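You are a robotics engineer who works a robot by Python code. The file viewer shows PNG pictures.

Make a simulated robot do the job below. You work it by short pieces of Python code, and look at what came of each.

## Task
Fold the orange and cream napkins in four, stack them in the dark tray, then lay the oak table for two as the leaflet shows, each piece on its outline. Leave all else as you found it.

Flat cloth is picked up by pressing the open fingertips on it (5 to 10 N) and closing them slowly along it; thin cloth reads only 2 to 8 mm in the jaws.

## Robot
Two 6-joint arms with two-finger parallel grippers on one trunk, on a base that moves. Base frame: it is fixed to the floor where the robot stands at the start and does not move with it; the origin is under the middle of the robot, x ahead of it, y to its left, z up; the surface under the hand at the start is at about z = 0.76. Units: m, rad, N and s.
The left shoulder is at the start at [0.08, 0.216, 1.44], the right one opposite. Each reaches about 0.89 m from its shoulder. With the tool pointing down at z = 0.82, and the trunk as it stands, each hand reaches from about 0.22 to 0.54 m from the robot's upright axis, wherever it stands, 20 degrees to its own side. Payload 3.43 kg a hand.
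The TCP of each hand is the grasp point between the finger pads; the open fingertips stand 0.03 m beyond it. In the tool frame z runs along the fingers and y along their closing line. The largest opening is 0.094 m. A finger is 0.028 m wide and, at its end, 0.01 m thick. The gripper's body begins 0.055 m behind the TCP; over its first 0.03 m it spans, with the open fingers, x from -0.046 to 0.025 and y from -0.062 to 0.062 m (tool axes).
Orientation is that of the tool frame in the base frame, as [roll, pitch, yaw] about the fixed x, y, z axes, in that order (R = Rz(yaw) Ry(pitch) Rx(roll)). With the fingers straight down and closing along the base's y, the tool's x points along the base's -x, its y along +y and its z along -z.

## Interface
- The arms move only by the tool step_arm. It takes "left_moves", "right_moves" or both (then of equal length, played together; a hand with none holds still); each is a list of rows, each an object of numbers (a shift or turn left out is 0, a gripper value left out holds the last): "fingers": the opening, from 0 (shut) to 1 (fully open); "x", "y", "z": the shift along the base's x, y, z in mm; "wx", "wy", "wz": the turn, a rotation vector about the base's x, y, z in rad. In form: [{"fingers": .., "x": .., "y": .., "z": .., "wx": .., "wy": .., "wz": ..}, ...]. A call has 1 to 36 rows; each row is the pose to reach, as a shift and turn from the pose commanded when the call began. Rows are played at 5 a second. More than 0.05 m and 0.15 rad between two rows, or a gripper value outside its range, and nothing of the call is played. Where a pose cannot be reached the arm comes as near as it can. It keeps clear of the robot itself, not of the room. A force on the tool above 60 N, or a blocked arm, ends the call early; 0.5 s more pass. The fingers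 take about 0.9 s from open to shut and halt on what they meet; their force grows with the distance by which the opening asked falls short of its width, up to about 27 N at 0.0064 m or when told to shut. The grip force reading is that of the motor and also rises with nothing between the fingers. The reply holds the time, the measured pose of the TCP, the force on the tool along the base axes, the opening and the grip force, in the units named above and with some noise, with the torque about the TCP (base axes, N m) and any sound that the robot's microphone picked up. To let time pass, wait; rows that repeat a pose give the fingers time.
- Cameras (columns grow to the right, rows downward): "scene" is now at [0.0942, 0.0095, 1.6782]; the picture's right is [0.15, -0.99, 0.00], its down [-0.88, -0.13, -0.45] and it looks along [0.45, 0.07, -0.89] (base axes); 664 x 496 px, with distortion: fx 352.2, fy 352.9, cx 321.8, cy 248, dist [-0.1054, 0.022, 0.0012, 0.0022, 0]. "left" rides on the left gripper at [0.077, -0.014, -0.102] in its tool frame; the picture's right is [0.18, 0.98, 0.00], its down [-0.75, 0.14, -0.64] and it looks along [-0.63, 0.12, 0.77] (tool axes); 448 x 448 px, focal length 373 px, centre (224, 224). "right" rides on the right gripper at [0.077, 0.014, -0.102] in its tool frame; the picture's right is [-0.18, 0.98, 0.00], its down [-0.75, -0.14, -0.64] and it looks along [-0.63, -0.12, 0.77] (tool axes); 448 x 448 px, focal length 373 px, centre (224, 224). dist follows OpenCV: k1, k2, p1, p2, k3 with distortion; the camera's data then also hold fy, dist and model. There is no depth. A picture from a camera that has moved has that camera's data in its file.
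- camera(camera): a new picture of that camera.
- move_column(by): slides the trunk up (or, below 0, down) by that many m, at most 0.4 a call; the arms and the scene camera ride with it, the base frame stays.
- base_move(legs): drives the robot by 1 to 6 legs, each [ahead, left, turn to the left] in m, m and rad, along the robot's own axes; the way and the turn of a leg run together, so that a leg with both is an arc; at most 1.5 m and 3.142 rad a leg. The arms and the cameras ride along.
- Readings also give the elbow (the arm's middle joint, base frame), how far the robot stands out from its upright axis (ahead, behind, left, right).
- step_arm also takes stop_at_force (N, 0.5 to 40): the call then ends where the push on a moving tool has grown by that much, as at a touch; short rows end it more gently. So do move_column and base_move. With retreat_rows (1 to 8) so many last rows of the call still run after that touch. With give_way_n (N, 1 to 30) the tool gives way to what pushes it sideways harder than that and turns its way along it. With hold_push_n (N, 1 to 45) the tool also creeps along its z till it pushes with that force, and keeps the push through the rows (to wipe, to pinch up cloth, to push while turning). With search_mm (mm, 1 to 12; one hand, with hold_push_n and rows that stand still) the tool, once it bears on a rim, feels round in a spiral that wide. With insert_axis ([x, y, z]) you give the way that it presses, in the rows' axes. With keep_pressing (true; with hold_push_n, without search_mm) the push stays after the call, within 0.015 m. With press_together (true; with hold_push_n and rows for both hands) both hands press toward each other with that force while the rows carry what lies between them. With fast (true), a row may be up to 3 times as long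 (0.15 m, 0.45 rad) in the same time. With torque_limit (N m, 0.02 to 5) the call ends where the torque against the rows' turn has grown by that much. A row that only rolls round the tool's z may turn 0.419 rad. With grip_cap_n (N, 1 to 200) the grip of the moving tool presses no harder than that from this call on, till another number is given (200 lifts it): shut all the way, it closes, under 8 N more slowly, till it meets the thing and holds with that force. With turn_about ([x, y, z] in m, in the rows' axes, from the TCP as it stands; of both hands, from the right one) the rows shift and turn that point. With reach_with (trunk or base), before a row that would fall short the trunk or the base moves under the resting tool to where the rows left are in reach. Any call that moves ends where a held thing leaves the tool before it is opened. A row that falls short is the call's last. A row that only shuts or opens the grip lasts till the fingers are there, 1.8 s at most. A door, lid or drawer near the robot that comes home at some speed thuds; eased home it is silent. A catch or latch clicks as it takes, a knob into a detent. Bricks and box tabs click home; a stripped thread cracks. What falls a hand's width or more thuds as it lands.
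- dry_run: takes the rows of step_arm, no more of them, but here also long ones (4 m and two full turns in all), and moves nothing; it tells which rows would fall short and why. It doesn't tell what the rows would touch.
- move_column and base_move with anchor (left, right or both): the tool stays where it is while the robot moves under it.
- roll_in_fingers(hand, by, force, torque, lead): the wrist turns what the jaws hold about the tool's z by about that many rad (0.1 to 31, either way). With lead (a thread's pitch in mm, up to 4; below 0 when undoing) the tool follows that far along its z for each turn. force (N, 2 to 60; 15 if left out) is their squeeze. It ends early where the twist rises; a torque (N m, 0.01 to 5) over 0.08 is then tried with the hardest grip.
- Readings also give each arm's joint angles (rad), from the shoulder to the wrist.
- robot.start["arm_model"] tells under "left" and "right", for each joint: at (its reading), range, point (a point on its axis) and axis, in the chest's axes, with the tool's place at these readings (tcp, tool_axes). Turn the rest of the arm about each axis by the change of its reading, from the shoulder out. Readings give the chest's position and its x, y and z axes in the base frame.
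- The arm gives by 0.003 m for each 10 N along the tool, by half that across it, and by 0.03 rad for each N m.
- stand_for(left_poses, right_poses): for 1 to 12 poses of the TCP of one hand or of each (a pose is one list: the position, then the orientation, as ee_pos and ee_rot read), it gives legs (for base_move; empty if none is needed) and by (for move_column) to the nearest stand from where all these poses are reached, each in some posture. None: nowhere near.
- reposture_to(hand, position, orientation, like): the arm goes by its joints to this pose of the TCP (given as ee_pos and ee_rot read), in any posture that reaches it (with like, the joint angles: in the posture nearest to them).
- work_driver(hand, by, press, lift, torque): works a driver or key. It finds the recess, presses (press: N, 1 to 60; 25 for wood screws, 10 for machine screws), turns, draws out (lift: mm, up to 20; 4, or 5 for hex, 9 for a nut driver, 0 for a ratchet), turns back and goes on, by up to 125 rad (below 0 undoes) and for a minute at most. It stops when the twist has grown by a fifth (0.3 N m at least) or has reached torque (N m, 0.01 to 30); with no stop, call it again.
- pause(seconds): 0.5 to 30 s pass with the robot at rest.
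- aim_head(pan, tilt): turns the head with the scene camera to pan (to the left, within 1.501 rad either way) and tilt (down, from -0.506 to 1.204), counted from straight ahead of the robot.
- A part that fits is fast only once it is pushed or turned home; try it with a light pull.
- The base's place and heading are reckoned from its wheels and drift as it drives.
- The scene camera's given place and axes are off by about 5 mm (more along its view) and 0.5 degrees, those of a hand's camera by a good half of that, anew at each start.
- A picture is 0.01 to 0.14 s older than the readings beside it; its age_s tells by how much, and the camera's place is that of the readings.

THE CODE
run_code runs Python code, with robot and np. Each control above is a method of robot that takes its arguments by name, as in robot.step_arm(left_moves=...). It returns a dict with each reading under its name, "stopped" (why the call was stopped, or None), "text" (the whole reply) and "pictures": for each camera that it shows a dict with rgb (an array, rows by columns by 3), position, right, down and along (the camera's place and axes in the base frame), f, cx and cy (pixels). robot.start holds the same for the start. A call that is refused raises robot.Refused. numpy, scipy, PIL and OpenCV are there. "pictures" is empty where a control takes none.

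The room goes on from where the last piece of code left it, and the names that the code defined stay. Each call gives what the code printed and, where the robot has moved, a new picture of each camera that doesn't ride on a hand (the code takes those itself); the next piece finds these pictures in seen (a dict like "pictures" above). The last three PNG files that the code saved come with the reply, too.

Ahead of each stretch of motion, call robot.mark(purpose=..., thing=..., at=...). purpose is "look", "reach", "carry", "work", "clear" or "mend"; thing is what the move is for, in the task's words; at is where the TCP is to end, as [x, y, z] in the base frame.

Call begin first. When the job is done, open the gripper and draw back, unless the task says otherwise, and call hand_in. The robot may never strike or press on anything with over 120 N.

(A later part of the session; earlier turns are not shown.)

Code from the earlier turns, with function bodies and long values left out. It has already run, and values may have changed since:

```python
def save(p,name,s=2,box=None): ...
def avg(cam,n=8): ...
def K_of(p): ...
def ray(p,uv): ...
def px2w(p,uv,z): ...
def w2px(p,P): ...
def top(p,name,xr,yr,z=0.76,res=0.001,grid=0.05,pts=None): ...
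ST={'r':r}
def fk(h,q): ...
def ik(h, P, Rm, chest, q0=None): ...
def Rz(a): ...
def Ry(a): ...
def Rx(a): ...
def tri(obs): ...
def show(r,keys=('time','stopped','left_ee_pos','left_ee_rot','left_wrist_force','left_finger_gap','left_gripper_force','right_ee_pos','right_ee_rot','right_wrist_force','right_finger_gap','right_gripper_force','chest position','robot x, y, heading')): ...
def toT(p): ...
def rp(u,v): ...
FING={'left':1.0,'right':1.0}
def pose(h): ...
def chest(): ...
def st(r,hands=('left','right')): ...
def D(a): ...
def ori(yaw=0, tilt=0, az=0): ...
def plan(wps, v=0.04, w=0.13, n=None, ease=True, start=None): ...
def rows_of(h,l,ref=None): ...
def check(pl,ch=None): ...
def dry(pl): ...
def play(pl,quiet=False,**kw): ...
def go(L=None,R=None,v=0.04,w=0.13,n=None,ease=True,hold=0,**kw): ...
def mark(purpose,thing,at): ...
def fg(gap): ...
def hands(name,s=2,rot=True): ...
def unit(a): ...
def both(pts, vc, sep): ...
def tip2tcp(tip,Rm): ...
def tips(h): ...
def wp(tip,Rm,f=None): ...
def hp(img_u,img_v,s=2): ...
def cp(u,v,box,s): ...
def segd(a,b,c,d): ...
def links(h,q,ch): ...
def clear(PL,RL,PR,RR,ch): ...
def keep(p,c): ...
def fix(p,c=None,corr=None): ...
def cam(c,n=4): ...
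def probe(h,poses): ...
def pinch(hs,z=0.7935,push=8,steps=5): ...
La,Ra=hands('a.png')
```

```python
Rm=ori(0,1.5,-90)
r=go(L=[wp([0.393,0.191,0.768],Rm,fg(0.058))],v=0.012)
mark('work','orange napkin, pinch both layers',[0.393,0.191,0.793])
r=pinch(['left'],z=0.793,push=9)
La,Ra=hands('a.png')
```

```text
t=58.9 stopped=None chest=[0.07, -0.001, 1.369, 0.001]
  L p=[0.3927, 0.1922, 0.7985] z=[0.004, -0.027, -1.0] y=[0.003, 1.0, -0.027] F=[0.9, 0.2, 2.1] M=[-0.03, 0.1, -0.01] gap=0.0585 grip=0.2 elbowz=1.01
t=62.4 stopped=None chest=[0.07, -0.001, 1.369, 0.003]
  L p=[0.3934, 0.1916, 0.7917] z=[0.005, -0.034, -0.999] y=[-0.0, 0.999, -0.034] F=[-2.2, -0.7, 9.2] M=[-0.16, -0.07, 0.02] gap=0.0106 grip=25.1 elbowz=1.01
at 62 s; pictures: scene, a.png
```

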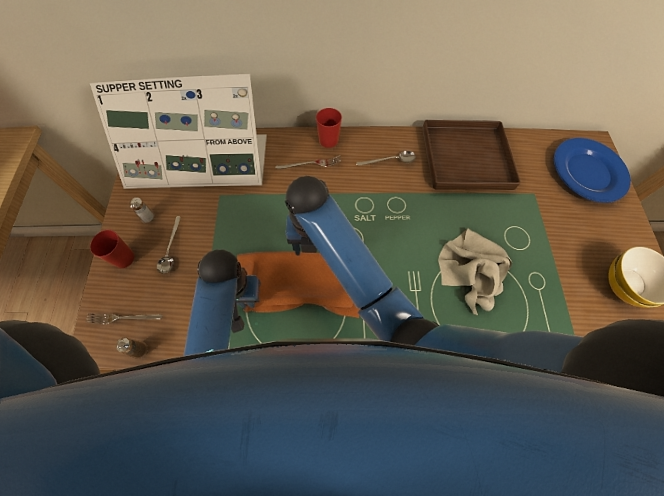

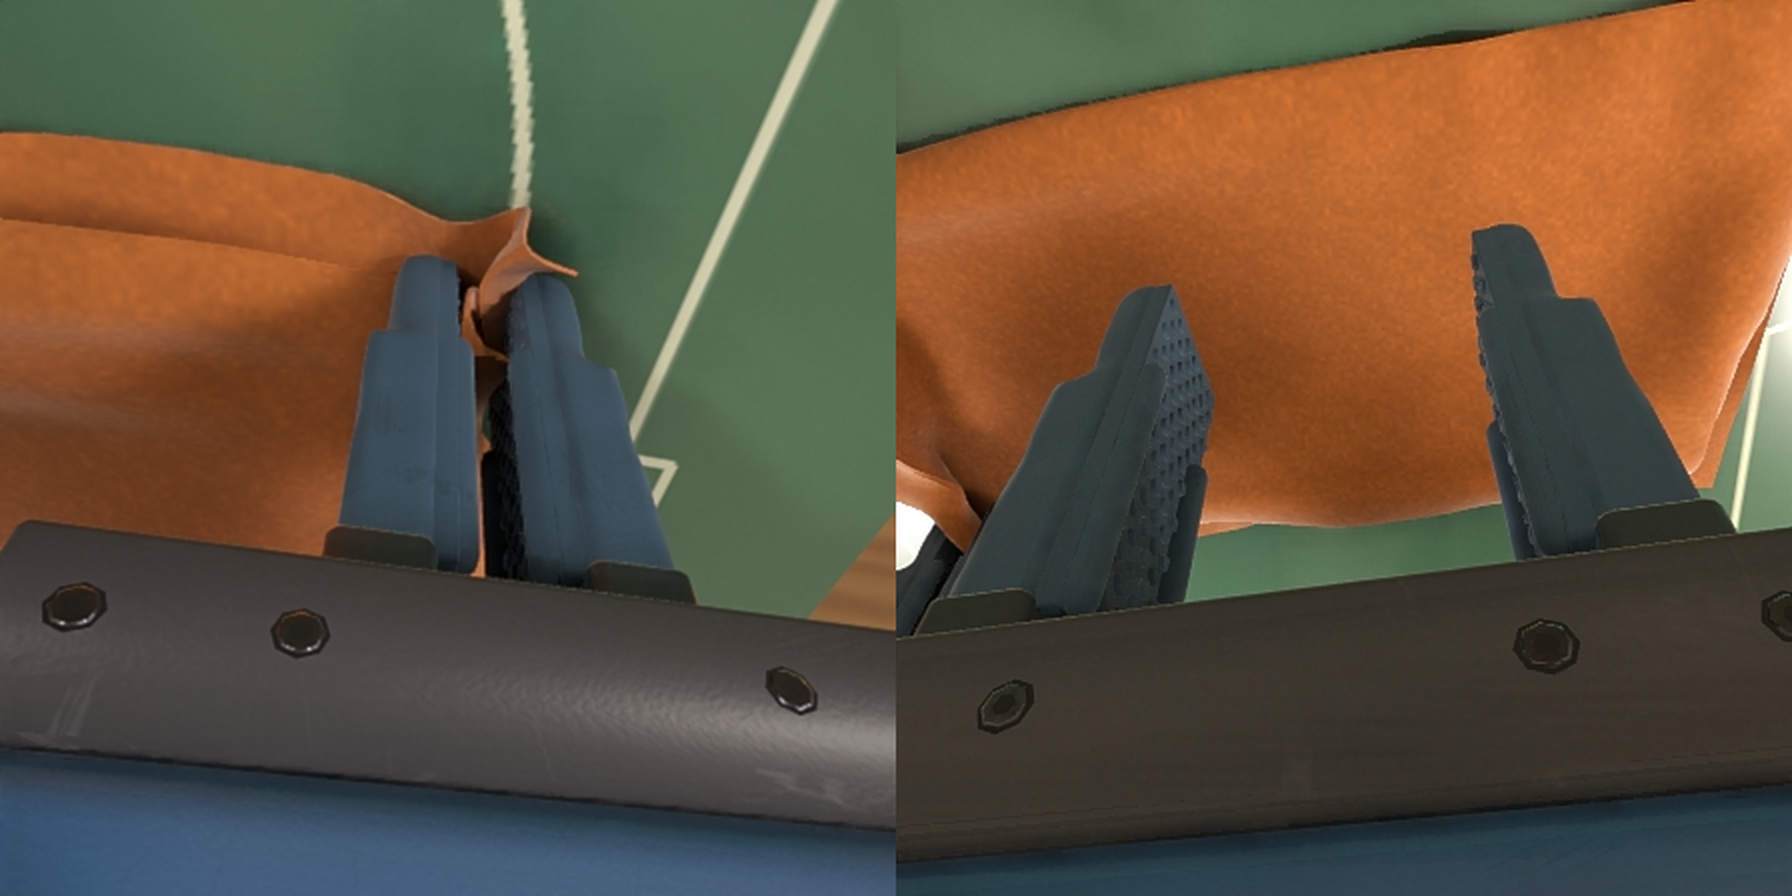

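```python
Sa=cam('scene'); top(Sa,'c.png',(0.3,0.62),(-0.15,0.32),z=0.764,res=0.0005)
tl=tips('left')
pl=plan({'left':[wp([tl[0],tl[1],0.768],ori(0,10,-50),0),wp([tl[0],tl[1],0.769],ori(0,16,-50),0)],'right':[([0.515,0.13,0.85],ori(180),fg(0.055)),([0.512,0.2,0.832],ori(180),fg(0.055))]},v=0.03)
check(pl); dry(pl)
mark('reach','orange napkin, fold corner',[0.512,0.2,0.795])
r=play(pl)
La,Ra=hands('a.png'); top(Ra,'b.png',(0.36,0.58),(0.08,0.30),z=0.764,res=0.0003,grid=0.02)
```

```text
check left rows 7 worst 0.0000 bad [] min elbow z 1.01 max joint step 0.04 q_end [0.12, -0.42, 0.0, 2.02, 0.24, -1.45, -0.13]
check right rows 7 worst 0.0000 bad [] min elbow z 1.03 max joint step 0.15 q_end [-0.85, 0.61, 0.0, 0.91, 0.0, -1.51, -2.29]
every row is in reach
t=64.3 stopped=None chest=[0.07, -0.001, 1.369, 0.001]
  L p=[0.3881, 0.1973, 0.7949] z=[0.18, -0.206, -0.962] y=[0.016, 0.978, -0.207] F=[-0.7, -0.3, 1.1] M=[0.11, -0.01, -0.02] gap=0.0103 grip=24.4 elbowz=1.02
  R p=[0.5115, 0.1997, 0.8323] z=[-0.002, 0.0, -1.0] y=[-0.003, -1.0, -0.0] F=[0.9, 0.3, -2.0] M=[-0.02, 0.08, -0.04] gap=0.0542 grip=0.1 elbowz=1.09
at 64 s; pictures: scene, c.png, a.png, b.png
```

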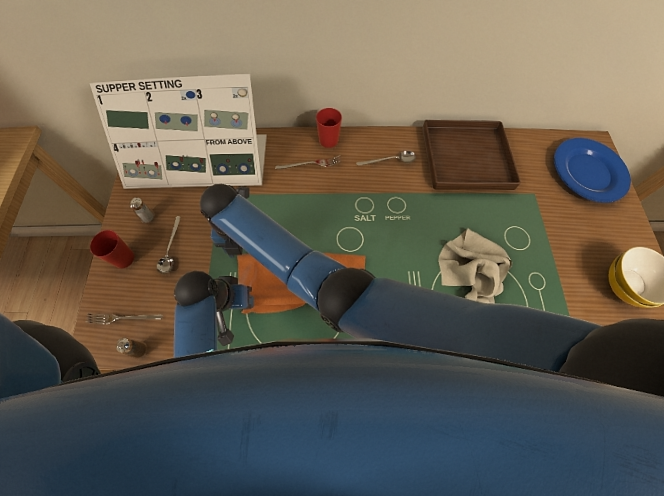

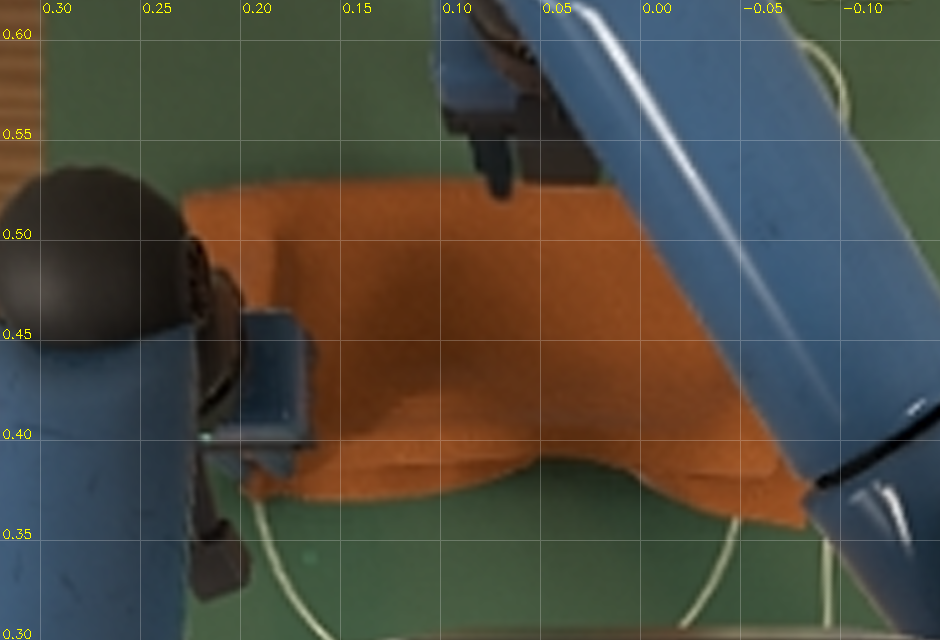

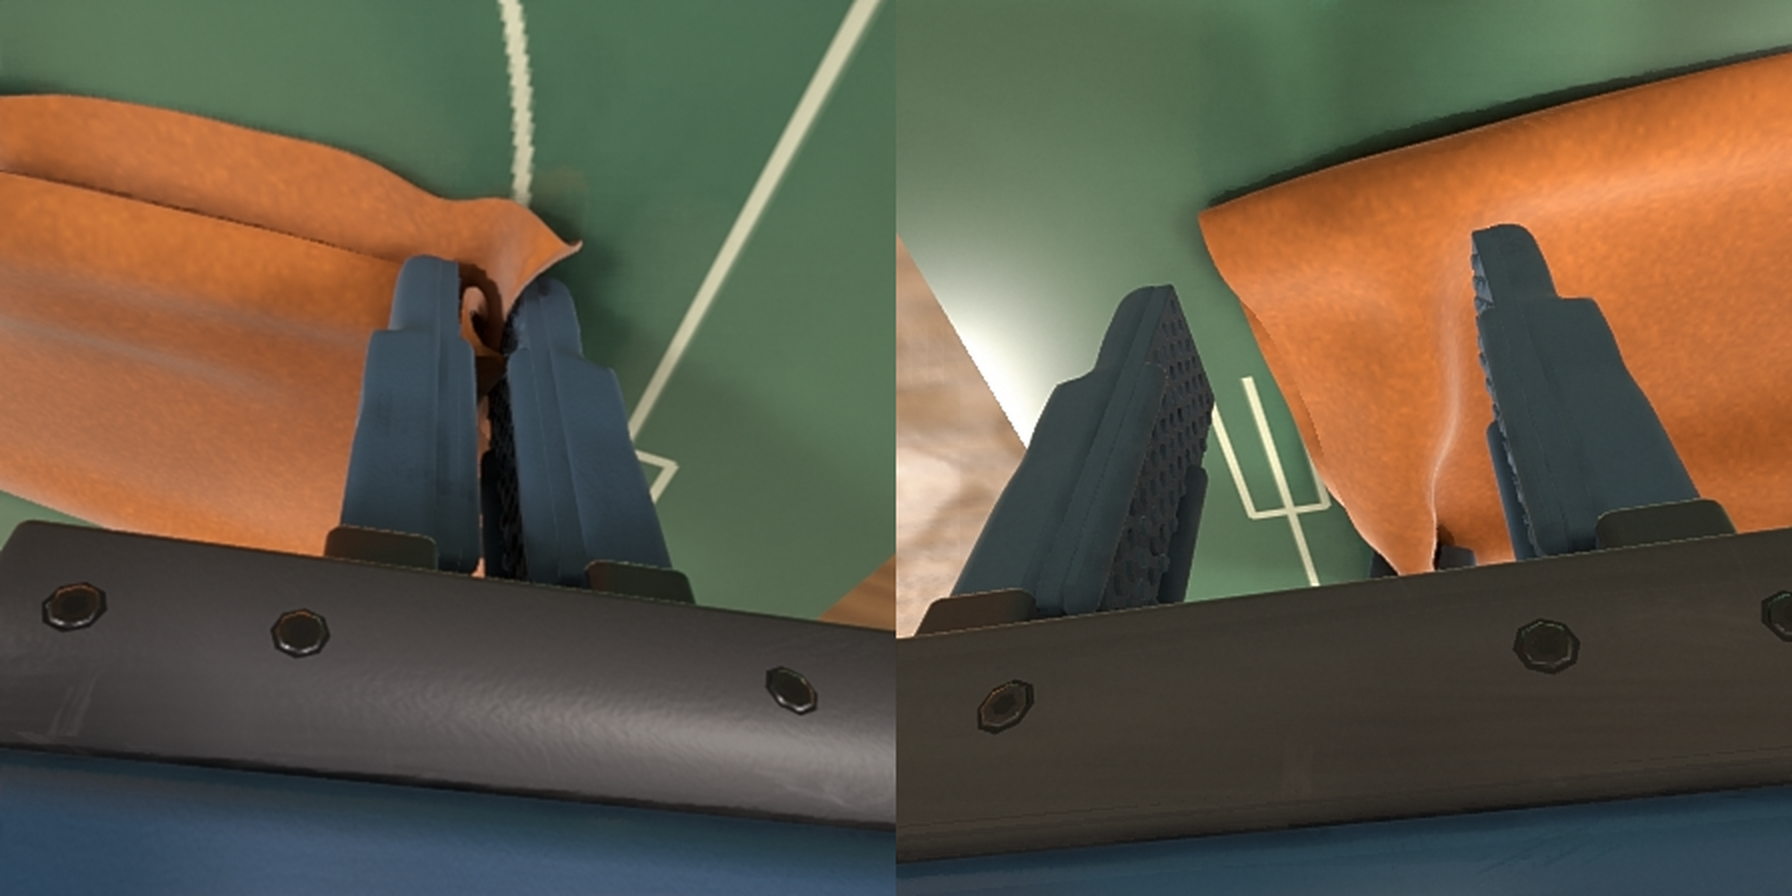

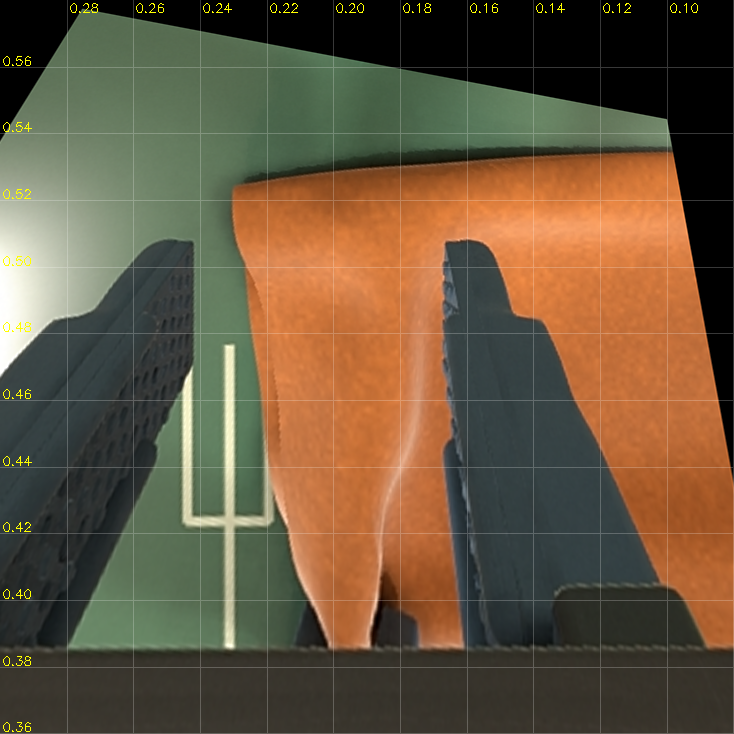

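```python
Rm=ori(180,1.5,-90)
pl=plan({'right':[wp([0.508,0.210,0.768],Rm,fg(0.05))]},v=0.015); check(pl)
r=play(pl)
mark('work','orange napkin, pinch the fold corner',[0.508,0.21,0.793])
r=pinch(['right'],z=0.793,push=7)
La,Ra=hands('a.png')
```

```text
check right rows 4 worst 0.0000 bad [] min elbow z 1.09 max joint step 0.11 q_end [-0.88, 0.7, 0.0, 0.62, -0.02, -1.34, -2.26]
t=65.4 stopped=None chest=[0.07, -0.0, 1.369, 0.001]
  R p=[0.5087, 0.2108, 0.7978] z=[0.0, -0.023, -1.0] y=[0.004, -1.0, 0.023] F=[1.7, 0.9, -0.9] M=[-0.02, 0.26, 0.1] gap=0.0502 grip=0.1 elbowz=1.12
t=69.4 stopped=None chest=[0.07, -0.001, 1.369, 0.001]
  R p=[0.509, 0.2127, 0.7916] z=[0.005, -0.03, -1.0] y=[0.003, -1.0, 0.03] F=[0.7, 0.6, 5.8] M=[-0.07, 0.19, 0.03] gap=0.0033 grip=27.0 elbowz=1.13
at 69 s; pictures: scene, a.png
```

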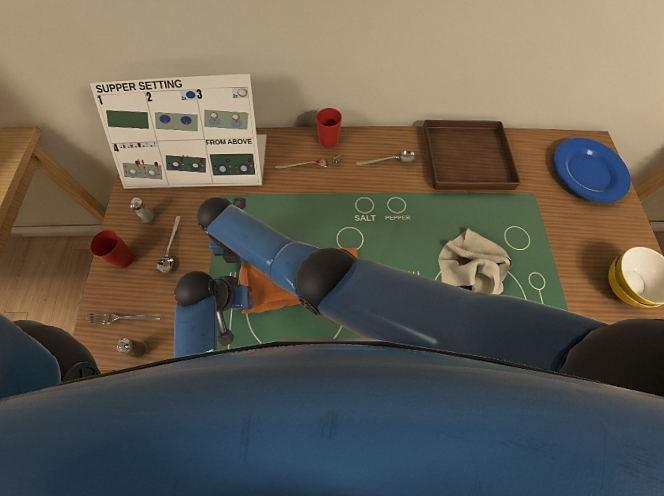

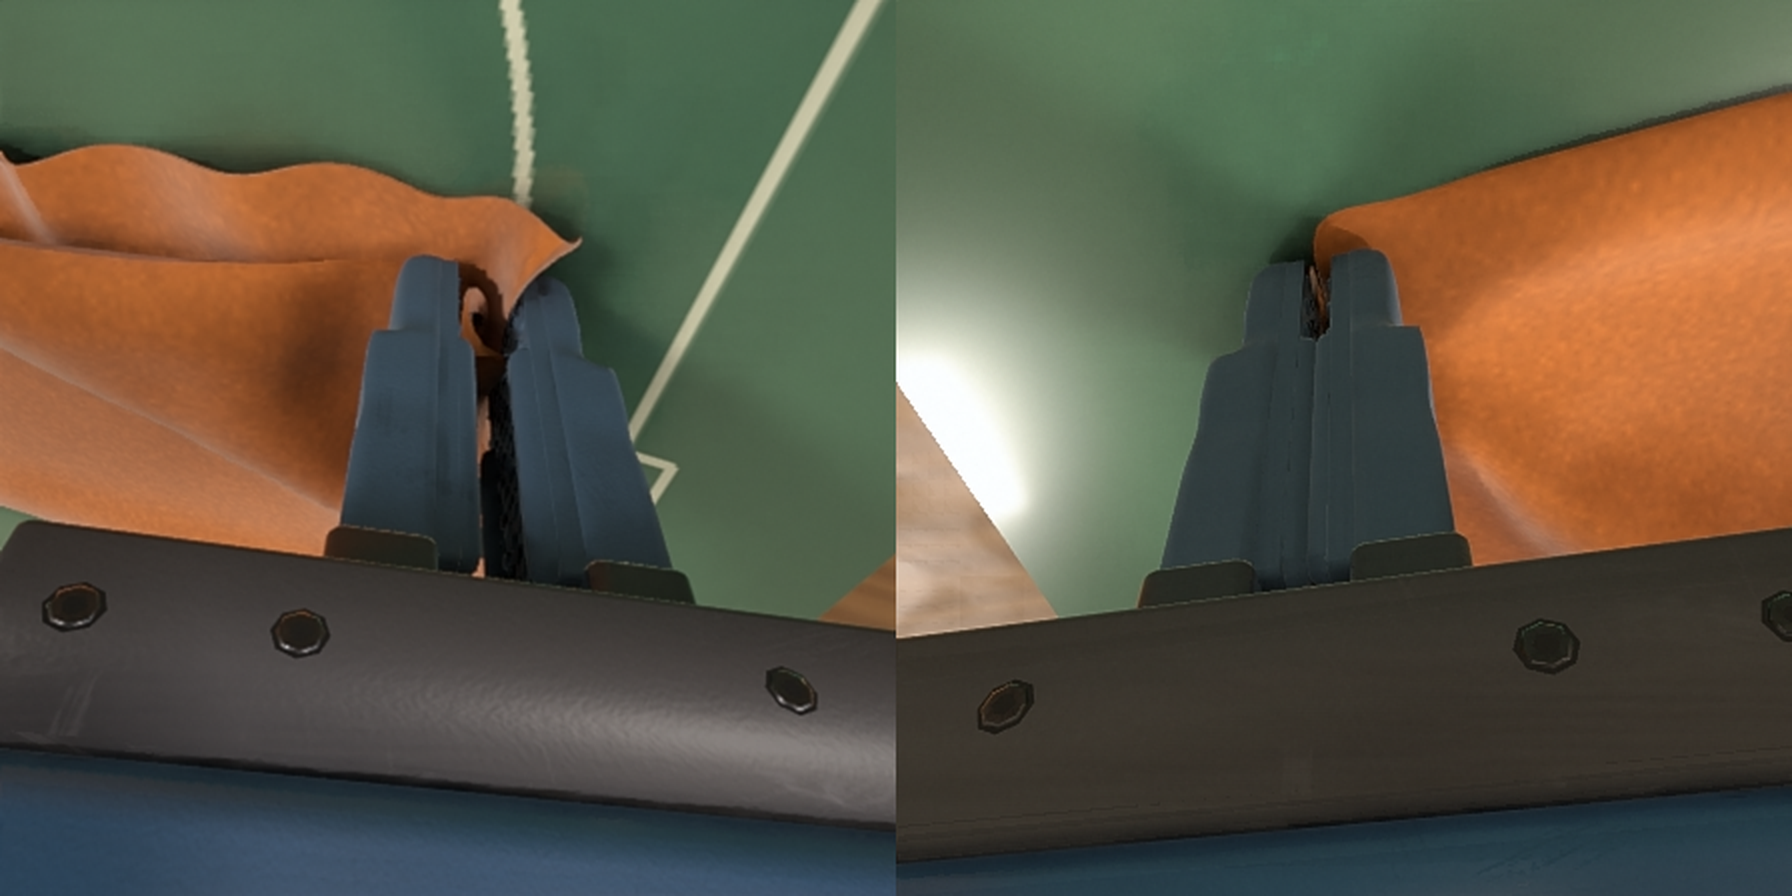

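```python
def pair(c,z,yaw,tilt,az,sep):
    # c: (u,v) of the midpoint of the fingertips; yaw 0: left hand on the left; hands close across their line
    e=unit(90+yaw)*sep/2; m=np.array([c[0],c[1],z])
    return wp(m+e,ori(-90+yaw,tilt,az),0),wp(m-e,ori(90+yaw,tilt,az),0)
def pairs(l):
    q=[pair(*a) for a in l]; return {'left':[a for a,b in q],'right':[b for a,b in q]}
def minclear(pl,ch=None):
    ch=ch or chest(); q={h:np.array(ST['r'][h+'_joint angles']) for h in pl}; out=[]
    for i in range(len(pl['left'])):
        lk={}
        for h in pl:
            q[h]=ik(h,pl[h][i][0],pl[h][i][1],ch,q[h])[0]; lk[h]=links(h,q[h],ch)
        out.append(round(min(segd(*a,*b) for a in lk['left'].values() for b in lk['right'].values()),3))
    print('clear',[float(x) for x in out])
print(tips('left'),tips('right'))
W=pairs([((0.46,0.17),0.84,88,12,20,0.12),((0.49,0.12),0.94,65,28,15,0.12),((0.54,0.06),1.04,30,42,5,0.12),((0.60,0.0),1.115,0,50,0,0.12)])
# keep the left wrist leaned away at first
W['left'][0]=wp([0.40,0.168,0.84],ori(-2,22,-25),0); W['left'][1]=wp([0.4356,0.145,0.94],ori(-25,33,-10),0)
pl=plan(W,v=0.022,w=0.1); check(pl); minclear(pl); dry(pl)
ch=(0.10,-0.435,1.33,0)
for c,z,t in [((0.765,-0.435),1.08,48),((0.85,-0.435),0.97,50),((0.94,-0.435),0.89,55),((0.87,-0.435),0.87,40),((0.79,-0.435),0.78,22)]:
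    a,b=pair(c,z,0,t,0,0.12); q,e,el=ik('left',a[0],a[1],ch); print(c,z,t,round(e,4),np.round(q,2),el.round(2))
```

```text
[0.39261706 0.19090604 0.76624295] [0.50910806 0.21183111 0.76161351]
check left rows 24 worst 0.0000 bad [] min elbow z 1.00 max joint step 0.10 q_end [-0.52, 0.2, 0.0, 2.37, -0.4, -1.74, -1.29]
check right rows 24 worst 0.0000 bad [] min elbow z 1.02 max joint step 0.24 q_end [-0.52, 0.2, 0.0, 2.36, -0.4, -1.75, -1.29]
clear [0.132, 0.132, 0.132, 0.133, 0.133, 0.133, 0.132, 0.132, 0.131, 0.13, 0.129, 0.126, 0.124, 0.121, 0.119, 0.117, 0.116, 0.116, 0.117, 0.117, 0.118, 0.119, 0.12, 0.12]
every row is in reach
(0.765, -0.435) 1.08 48 0.0 [-0.36  0.48  0.    1.93 -0.27 -1.61 -1.33] [ 0.37 -0.29  1.03]
(0.85, -0.435) 0.97 50 0.0 [-0.31  0.5   0.    1.47 -0.26 -1.14 -1.26] [ 0.38 -0.28  1.03]
(0.94, -0.435) 0.89 55 0.0 [-0.27  0.76  0.    0.71 -0.41 -0.57 -1.06] [ 0.45 -0.29  1.09]
(0.87, -0.435) 0.87 40 0.0 [-0.28  0.62  0.    1.04 -0.21 -1.   -1.24] [ 0.41 -0.29  1.06]
(0.79, -0.435) 0.78 22 0.0 [-0.29  0.58  0.    0.95 -0.12 -1.17 -1.26] [ 0.4  -0.28  1.05]
at 69 s; pictures: scene
```

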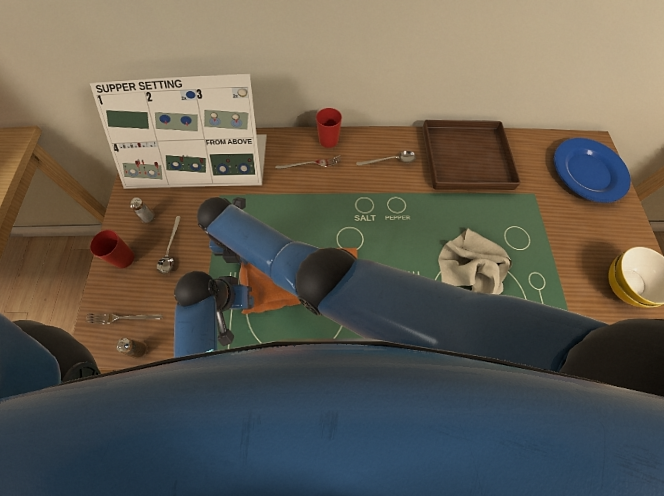

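```python
mark('carry','orange napkin, to the dark tray',pl['left'][-1][0])
r=play(pl)
La,Ra=hands('a.png'); Sa=cam('scene',2); save(Sa,'b.png',5,(220,90,440,320))
```

```text
t=74.7 stopped=None chest=[0.07, -0.001, 1.369, 0.001]
  L p=[0.5781, 0.0602, 1.1346] z=[0.769, -0.001, -0.64] y=[0.64, -0.001, 0.769] F=[-2.1, -0.8, 0.3] M=[-0.33, -0.23, -0.01] gap=0.0104 grip=24.3 elbowz=1.02
  R p=[0.5773, -0.0616, 1.1302] z=[0.765, 0.002, -0.644] y=[-0.644, -0.002, -0.765] F=[1.3, 2.9, -3.0] M=[-0.34, -0.18, -0.16] gap=0.0031 grip=27.2 elbowz=1.02
at 76 s; pictures: scene, a.png, b.png
```

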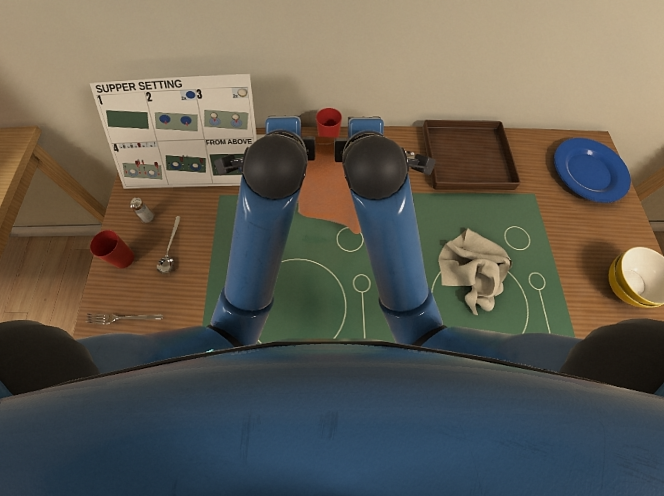

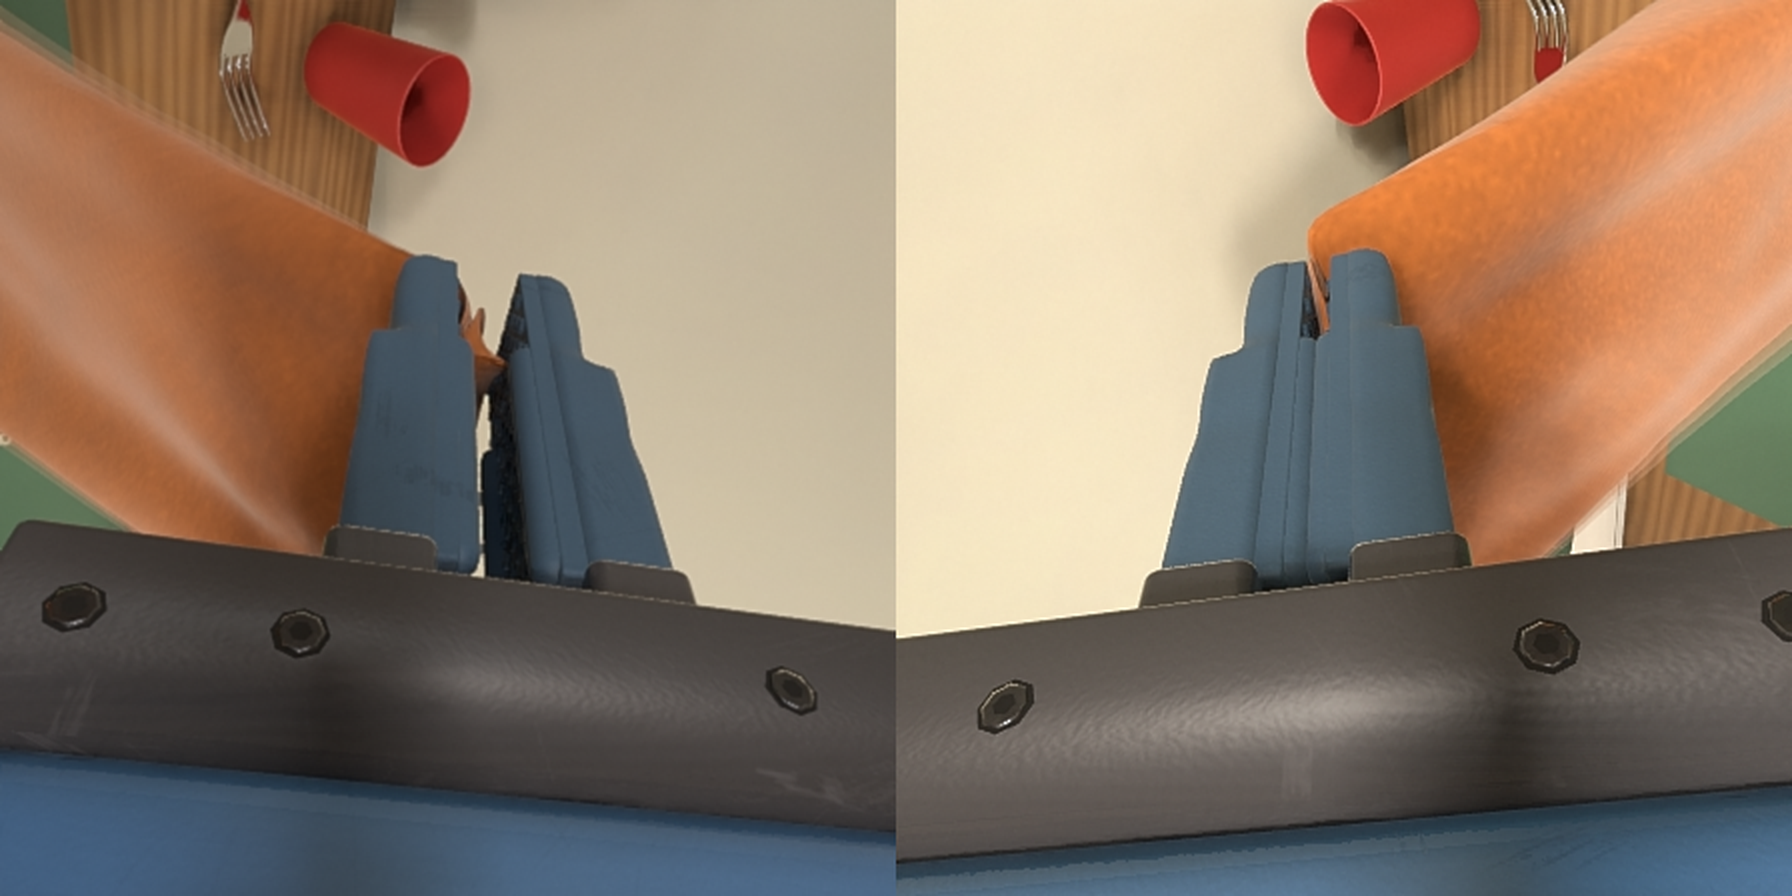

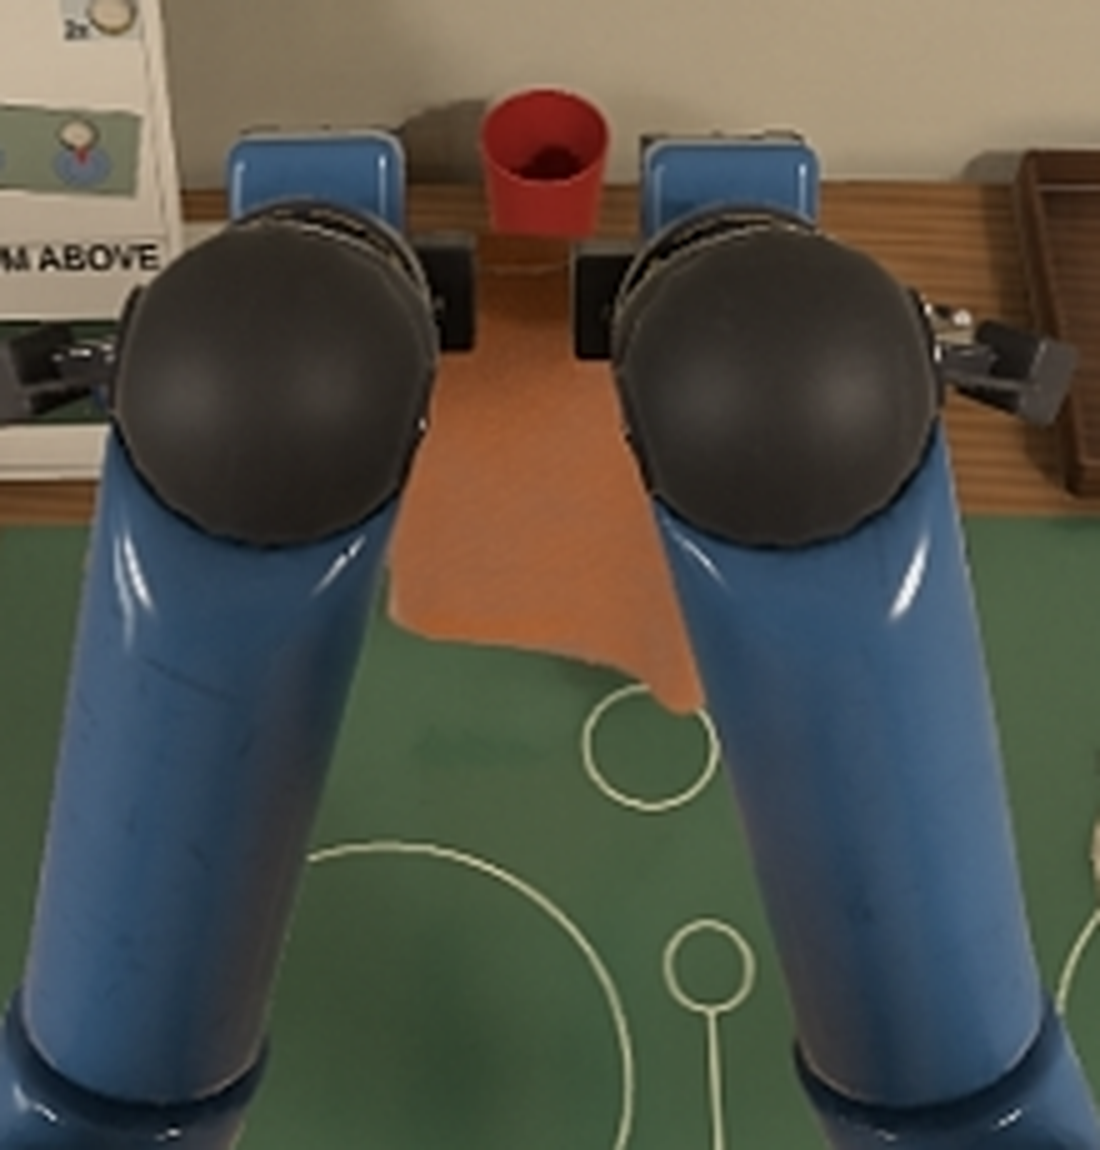

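```python
La,Ra=cam('left',1),cam('right',1); Sa=cam('scene',1)
save(La,'a.png',4,(0,0,330,300)); save(Ra,'b.png',4,(150,0,448,300)); save(Sa,'c.png',10,(280,115,380,245))
```

```text
at 77 s; pictures: a.png, b.png, c.png
```

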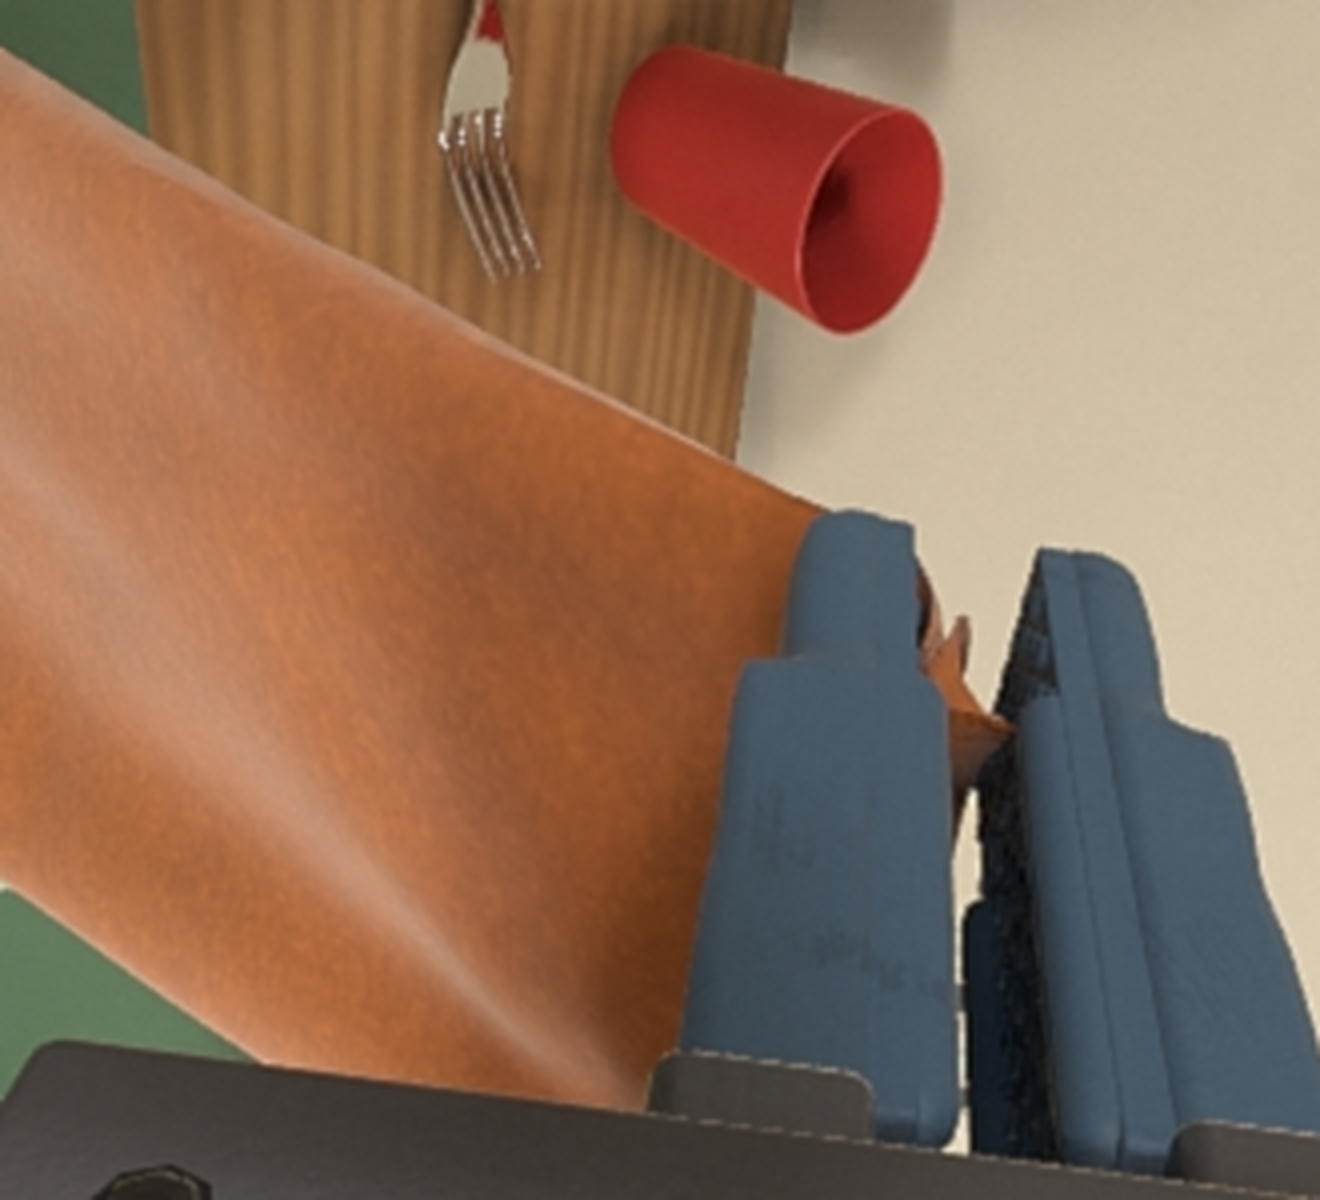

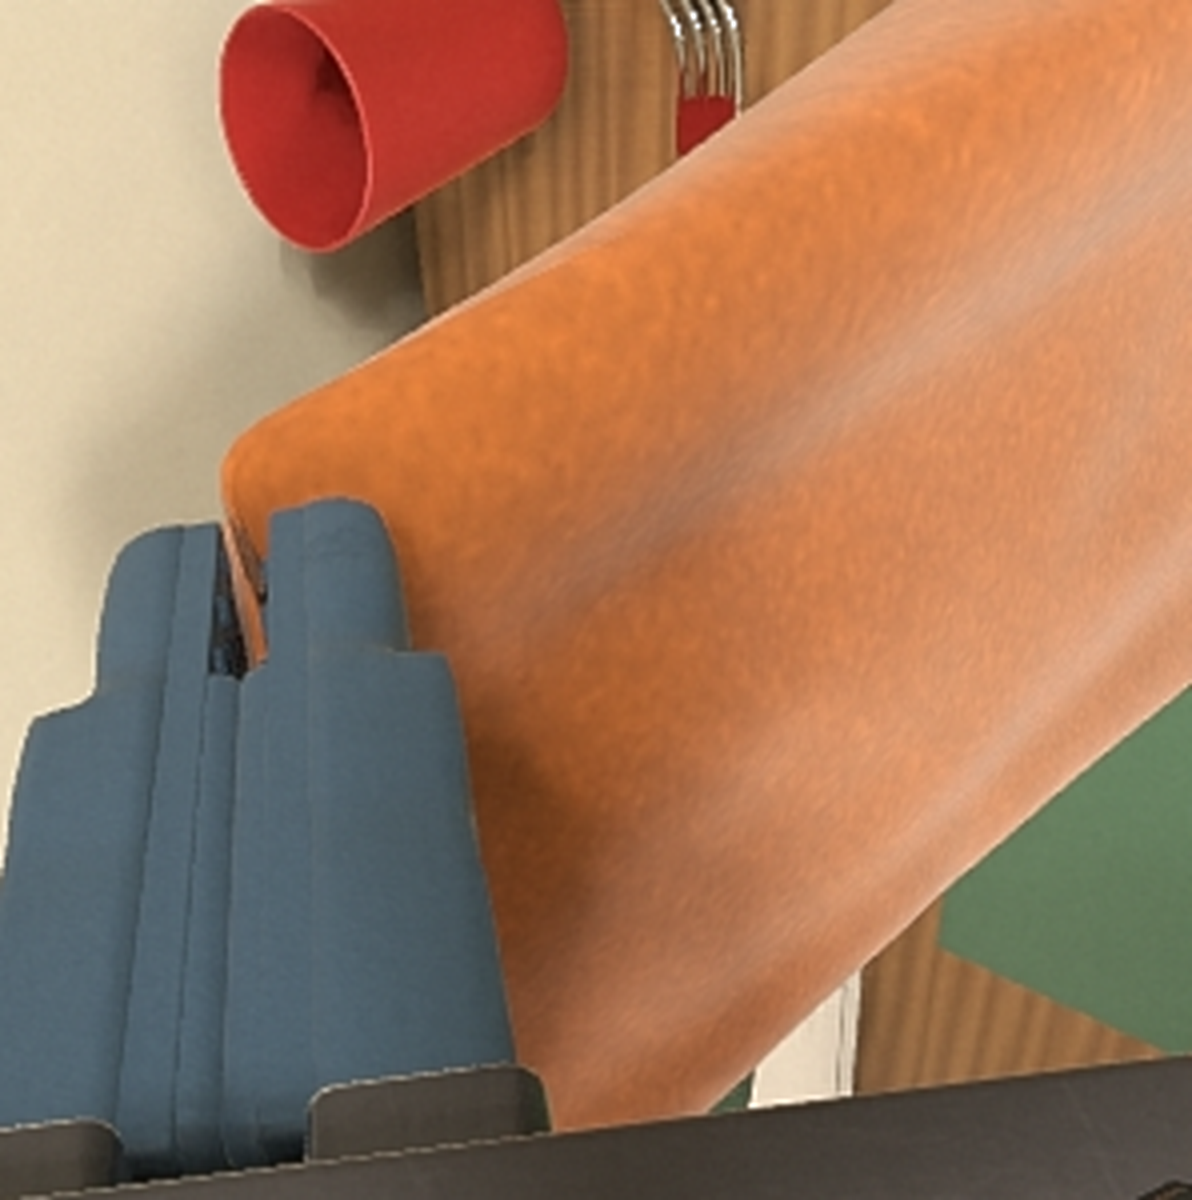

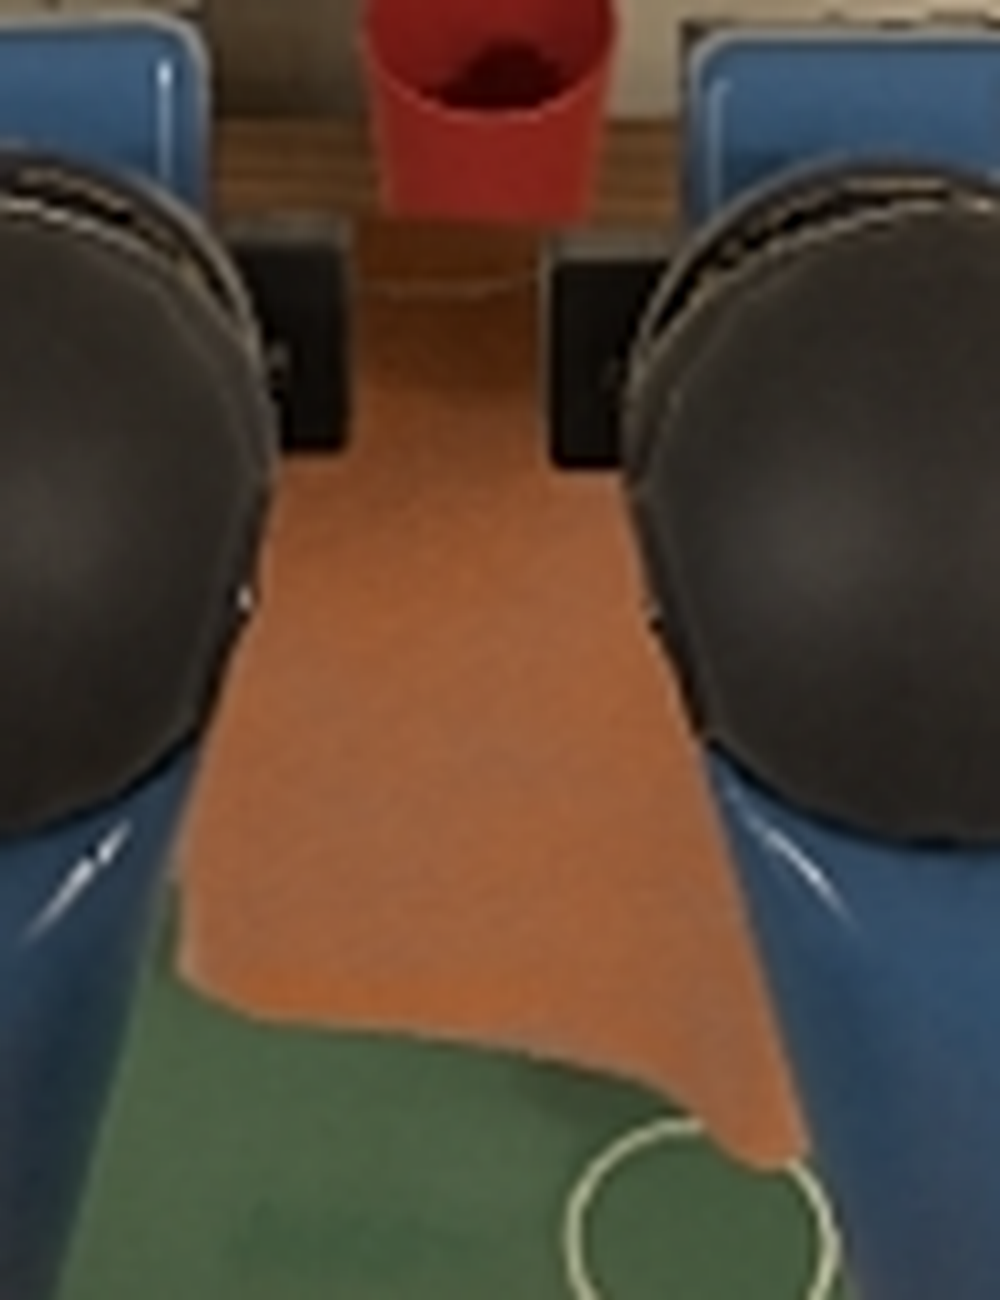

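```python
W=pairs([((0.64,0.0),1.06,0,46,0,0.12),((0.62,0.0),1.02,0,42,0,0.12),((0.53,0.01),0.92,0,30,0,0.12),((0.44,0.02),0.83,0,18,0,0.12),((0.385,0.025),0.782,0,10,0,0.12)])
pl=plan(W,v=0.022,w=0.1); check(pl); minclear(pl)
mark('mend','orange napkin, lay it down to regrip the slipped corner',pl['left'][-1][0])
r=play(pl)
La,Ra=hands('a.png'); Sa=cam('scene'); top(Sa,'b.png',(0.3,0.75),(-0.25,0.25),z=0.764,res=0.0005)
```

```text
check left rows 21 worst 0.0000 bad [] min elbow z 1.01 max joint step 0.07 q_end [-0.59, -0.34, 0.0, 2.02, -0.1, -1.54, -0.98]
check right rows 21 worst 0.0000 bad [] min elbow z 1.01 max joint step 0.07 q_end [-0.75, -0.25, 0.0, 1.95, -0.12, -1.57, -0.83]
clear [0.122, 0.121, 0.12, 0.12, 0.12, 0.12, 0.12, 0.12, 0.12, 0.12, 0.12, 0.12, 0.12, 0.12, 0.12, 0.12, 0.12, 0.12, 0.12, 0.12, 0.12]
t=81.9 stopped=None chest=[0.07, -0.001, 1.369, 0.001]
  L p=[0.3788, 0.0848, 0.8115] z=[0.169, 0.002, -0.986] y=[0.986, 0.001, 0.169] F=[1.6, -0.4, 1.8] M=[-0.07, 0.29, 0.07] gap=0.0105 grip=24.4 elbowz=1.01
  R p=[0.3794, -0.0349, 0.8122] z=[0.177, 0.002, -0.984] y=[-0.984, 0.003, -0.177] F=[0.2, 0.8, -1.1] M=[-0.01, 0.12, -0.01] gap=0.0031 grip=27.2 elbowz=1.01
at 82 s; pictures: scene, a.png, b.png
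```

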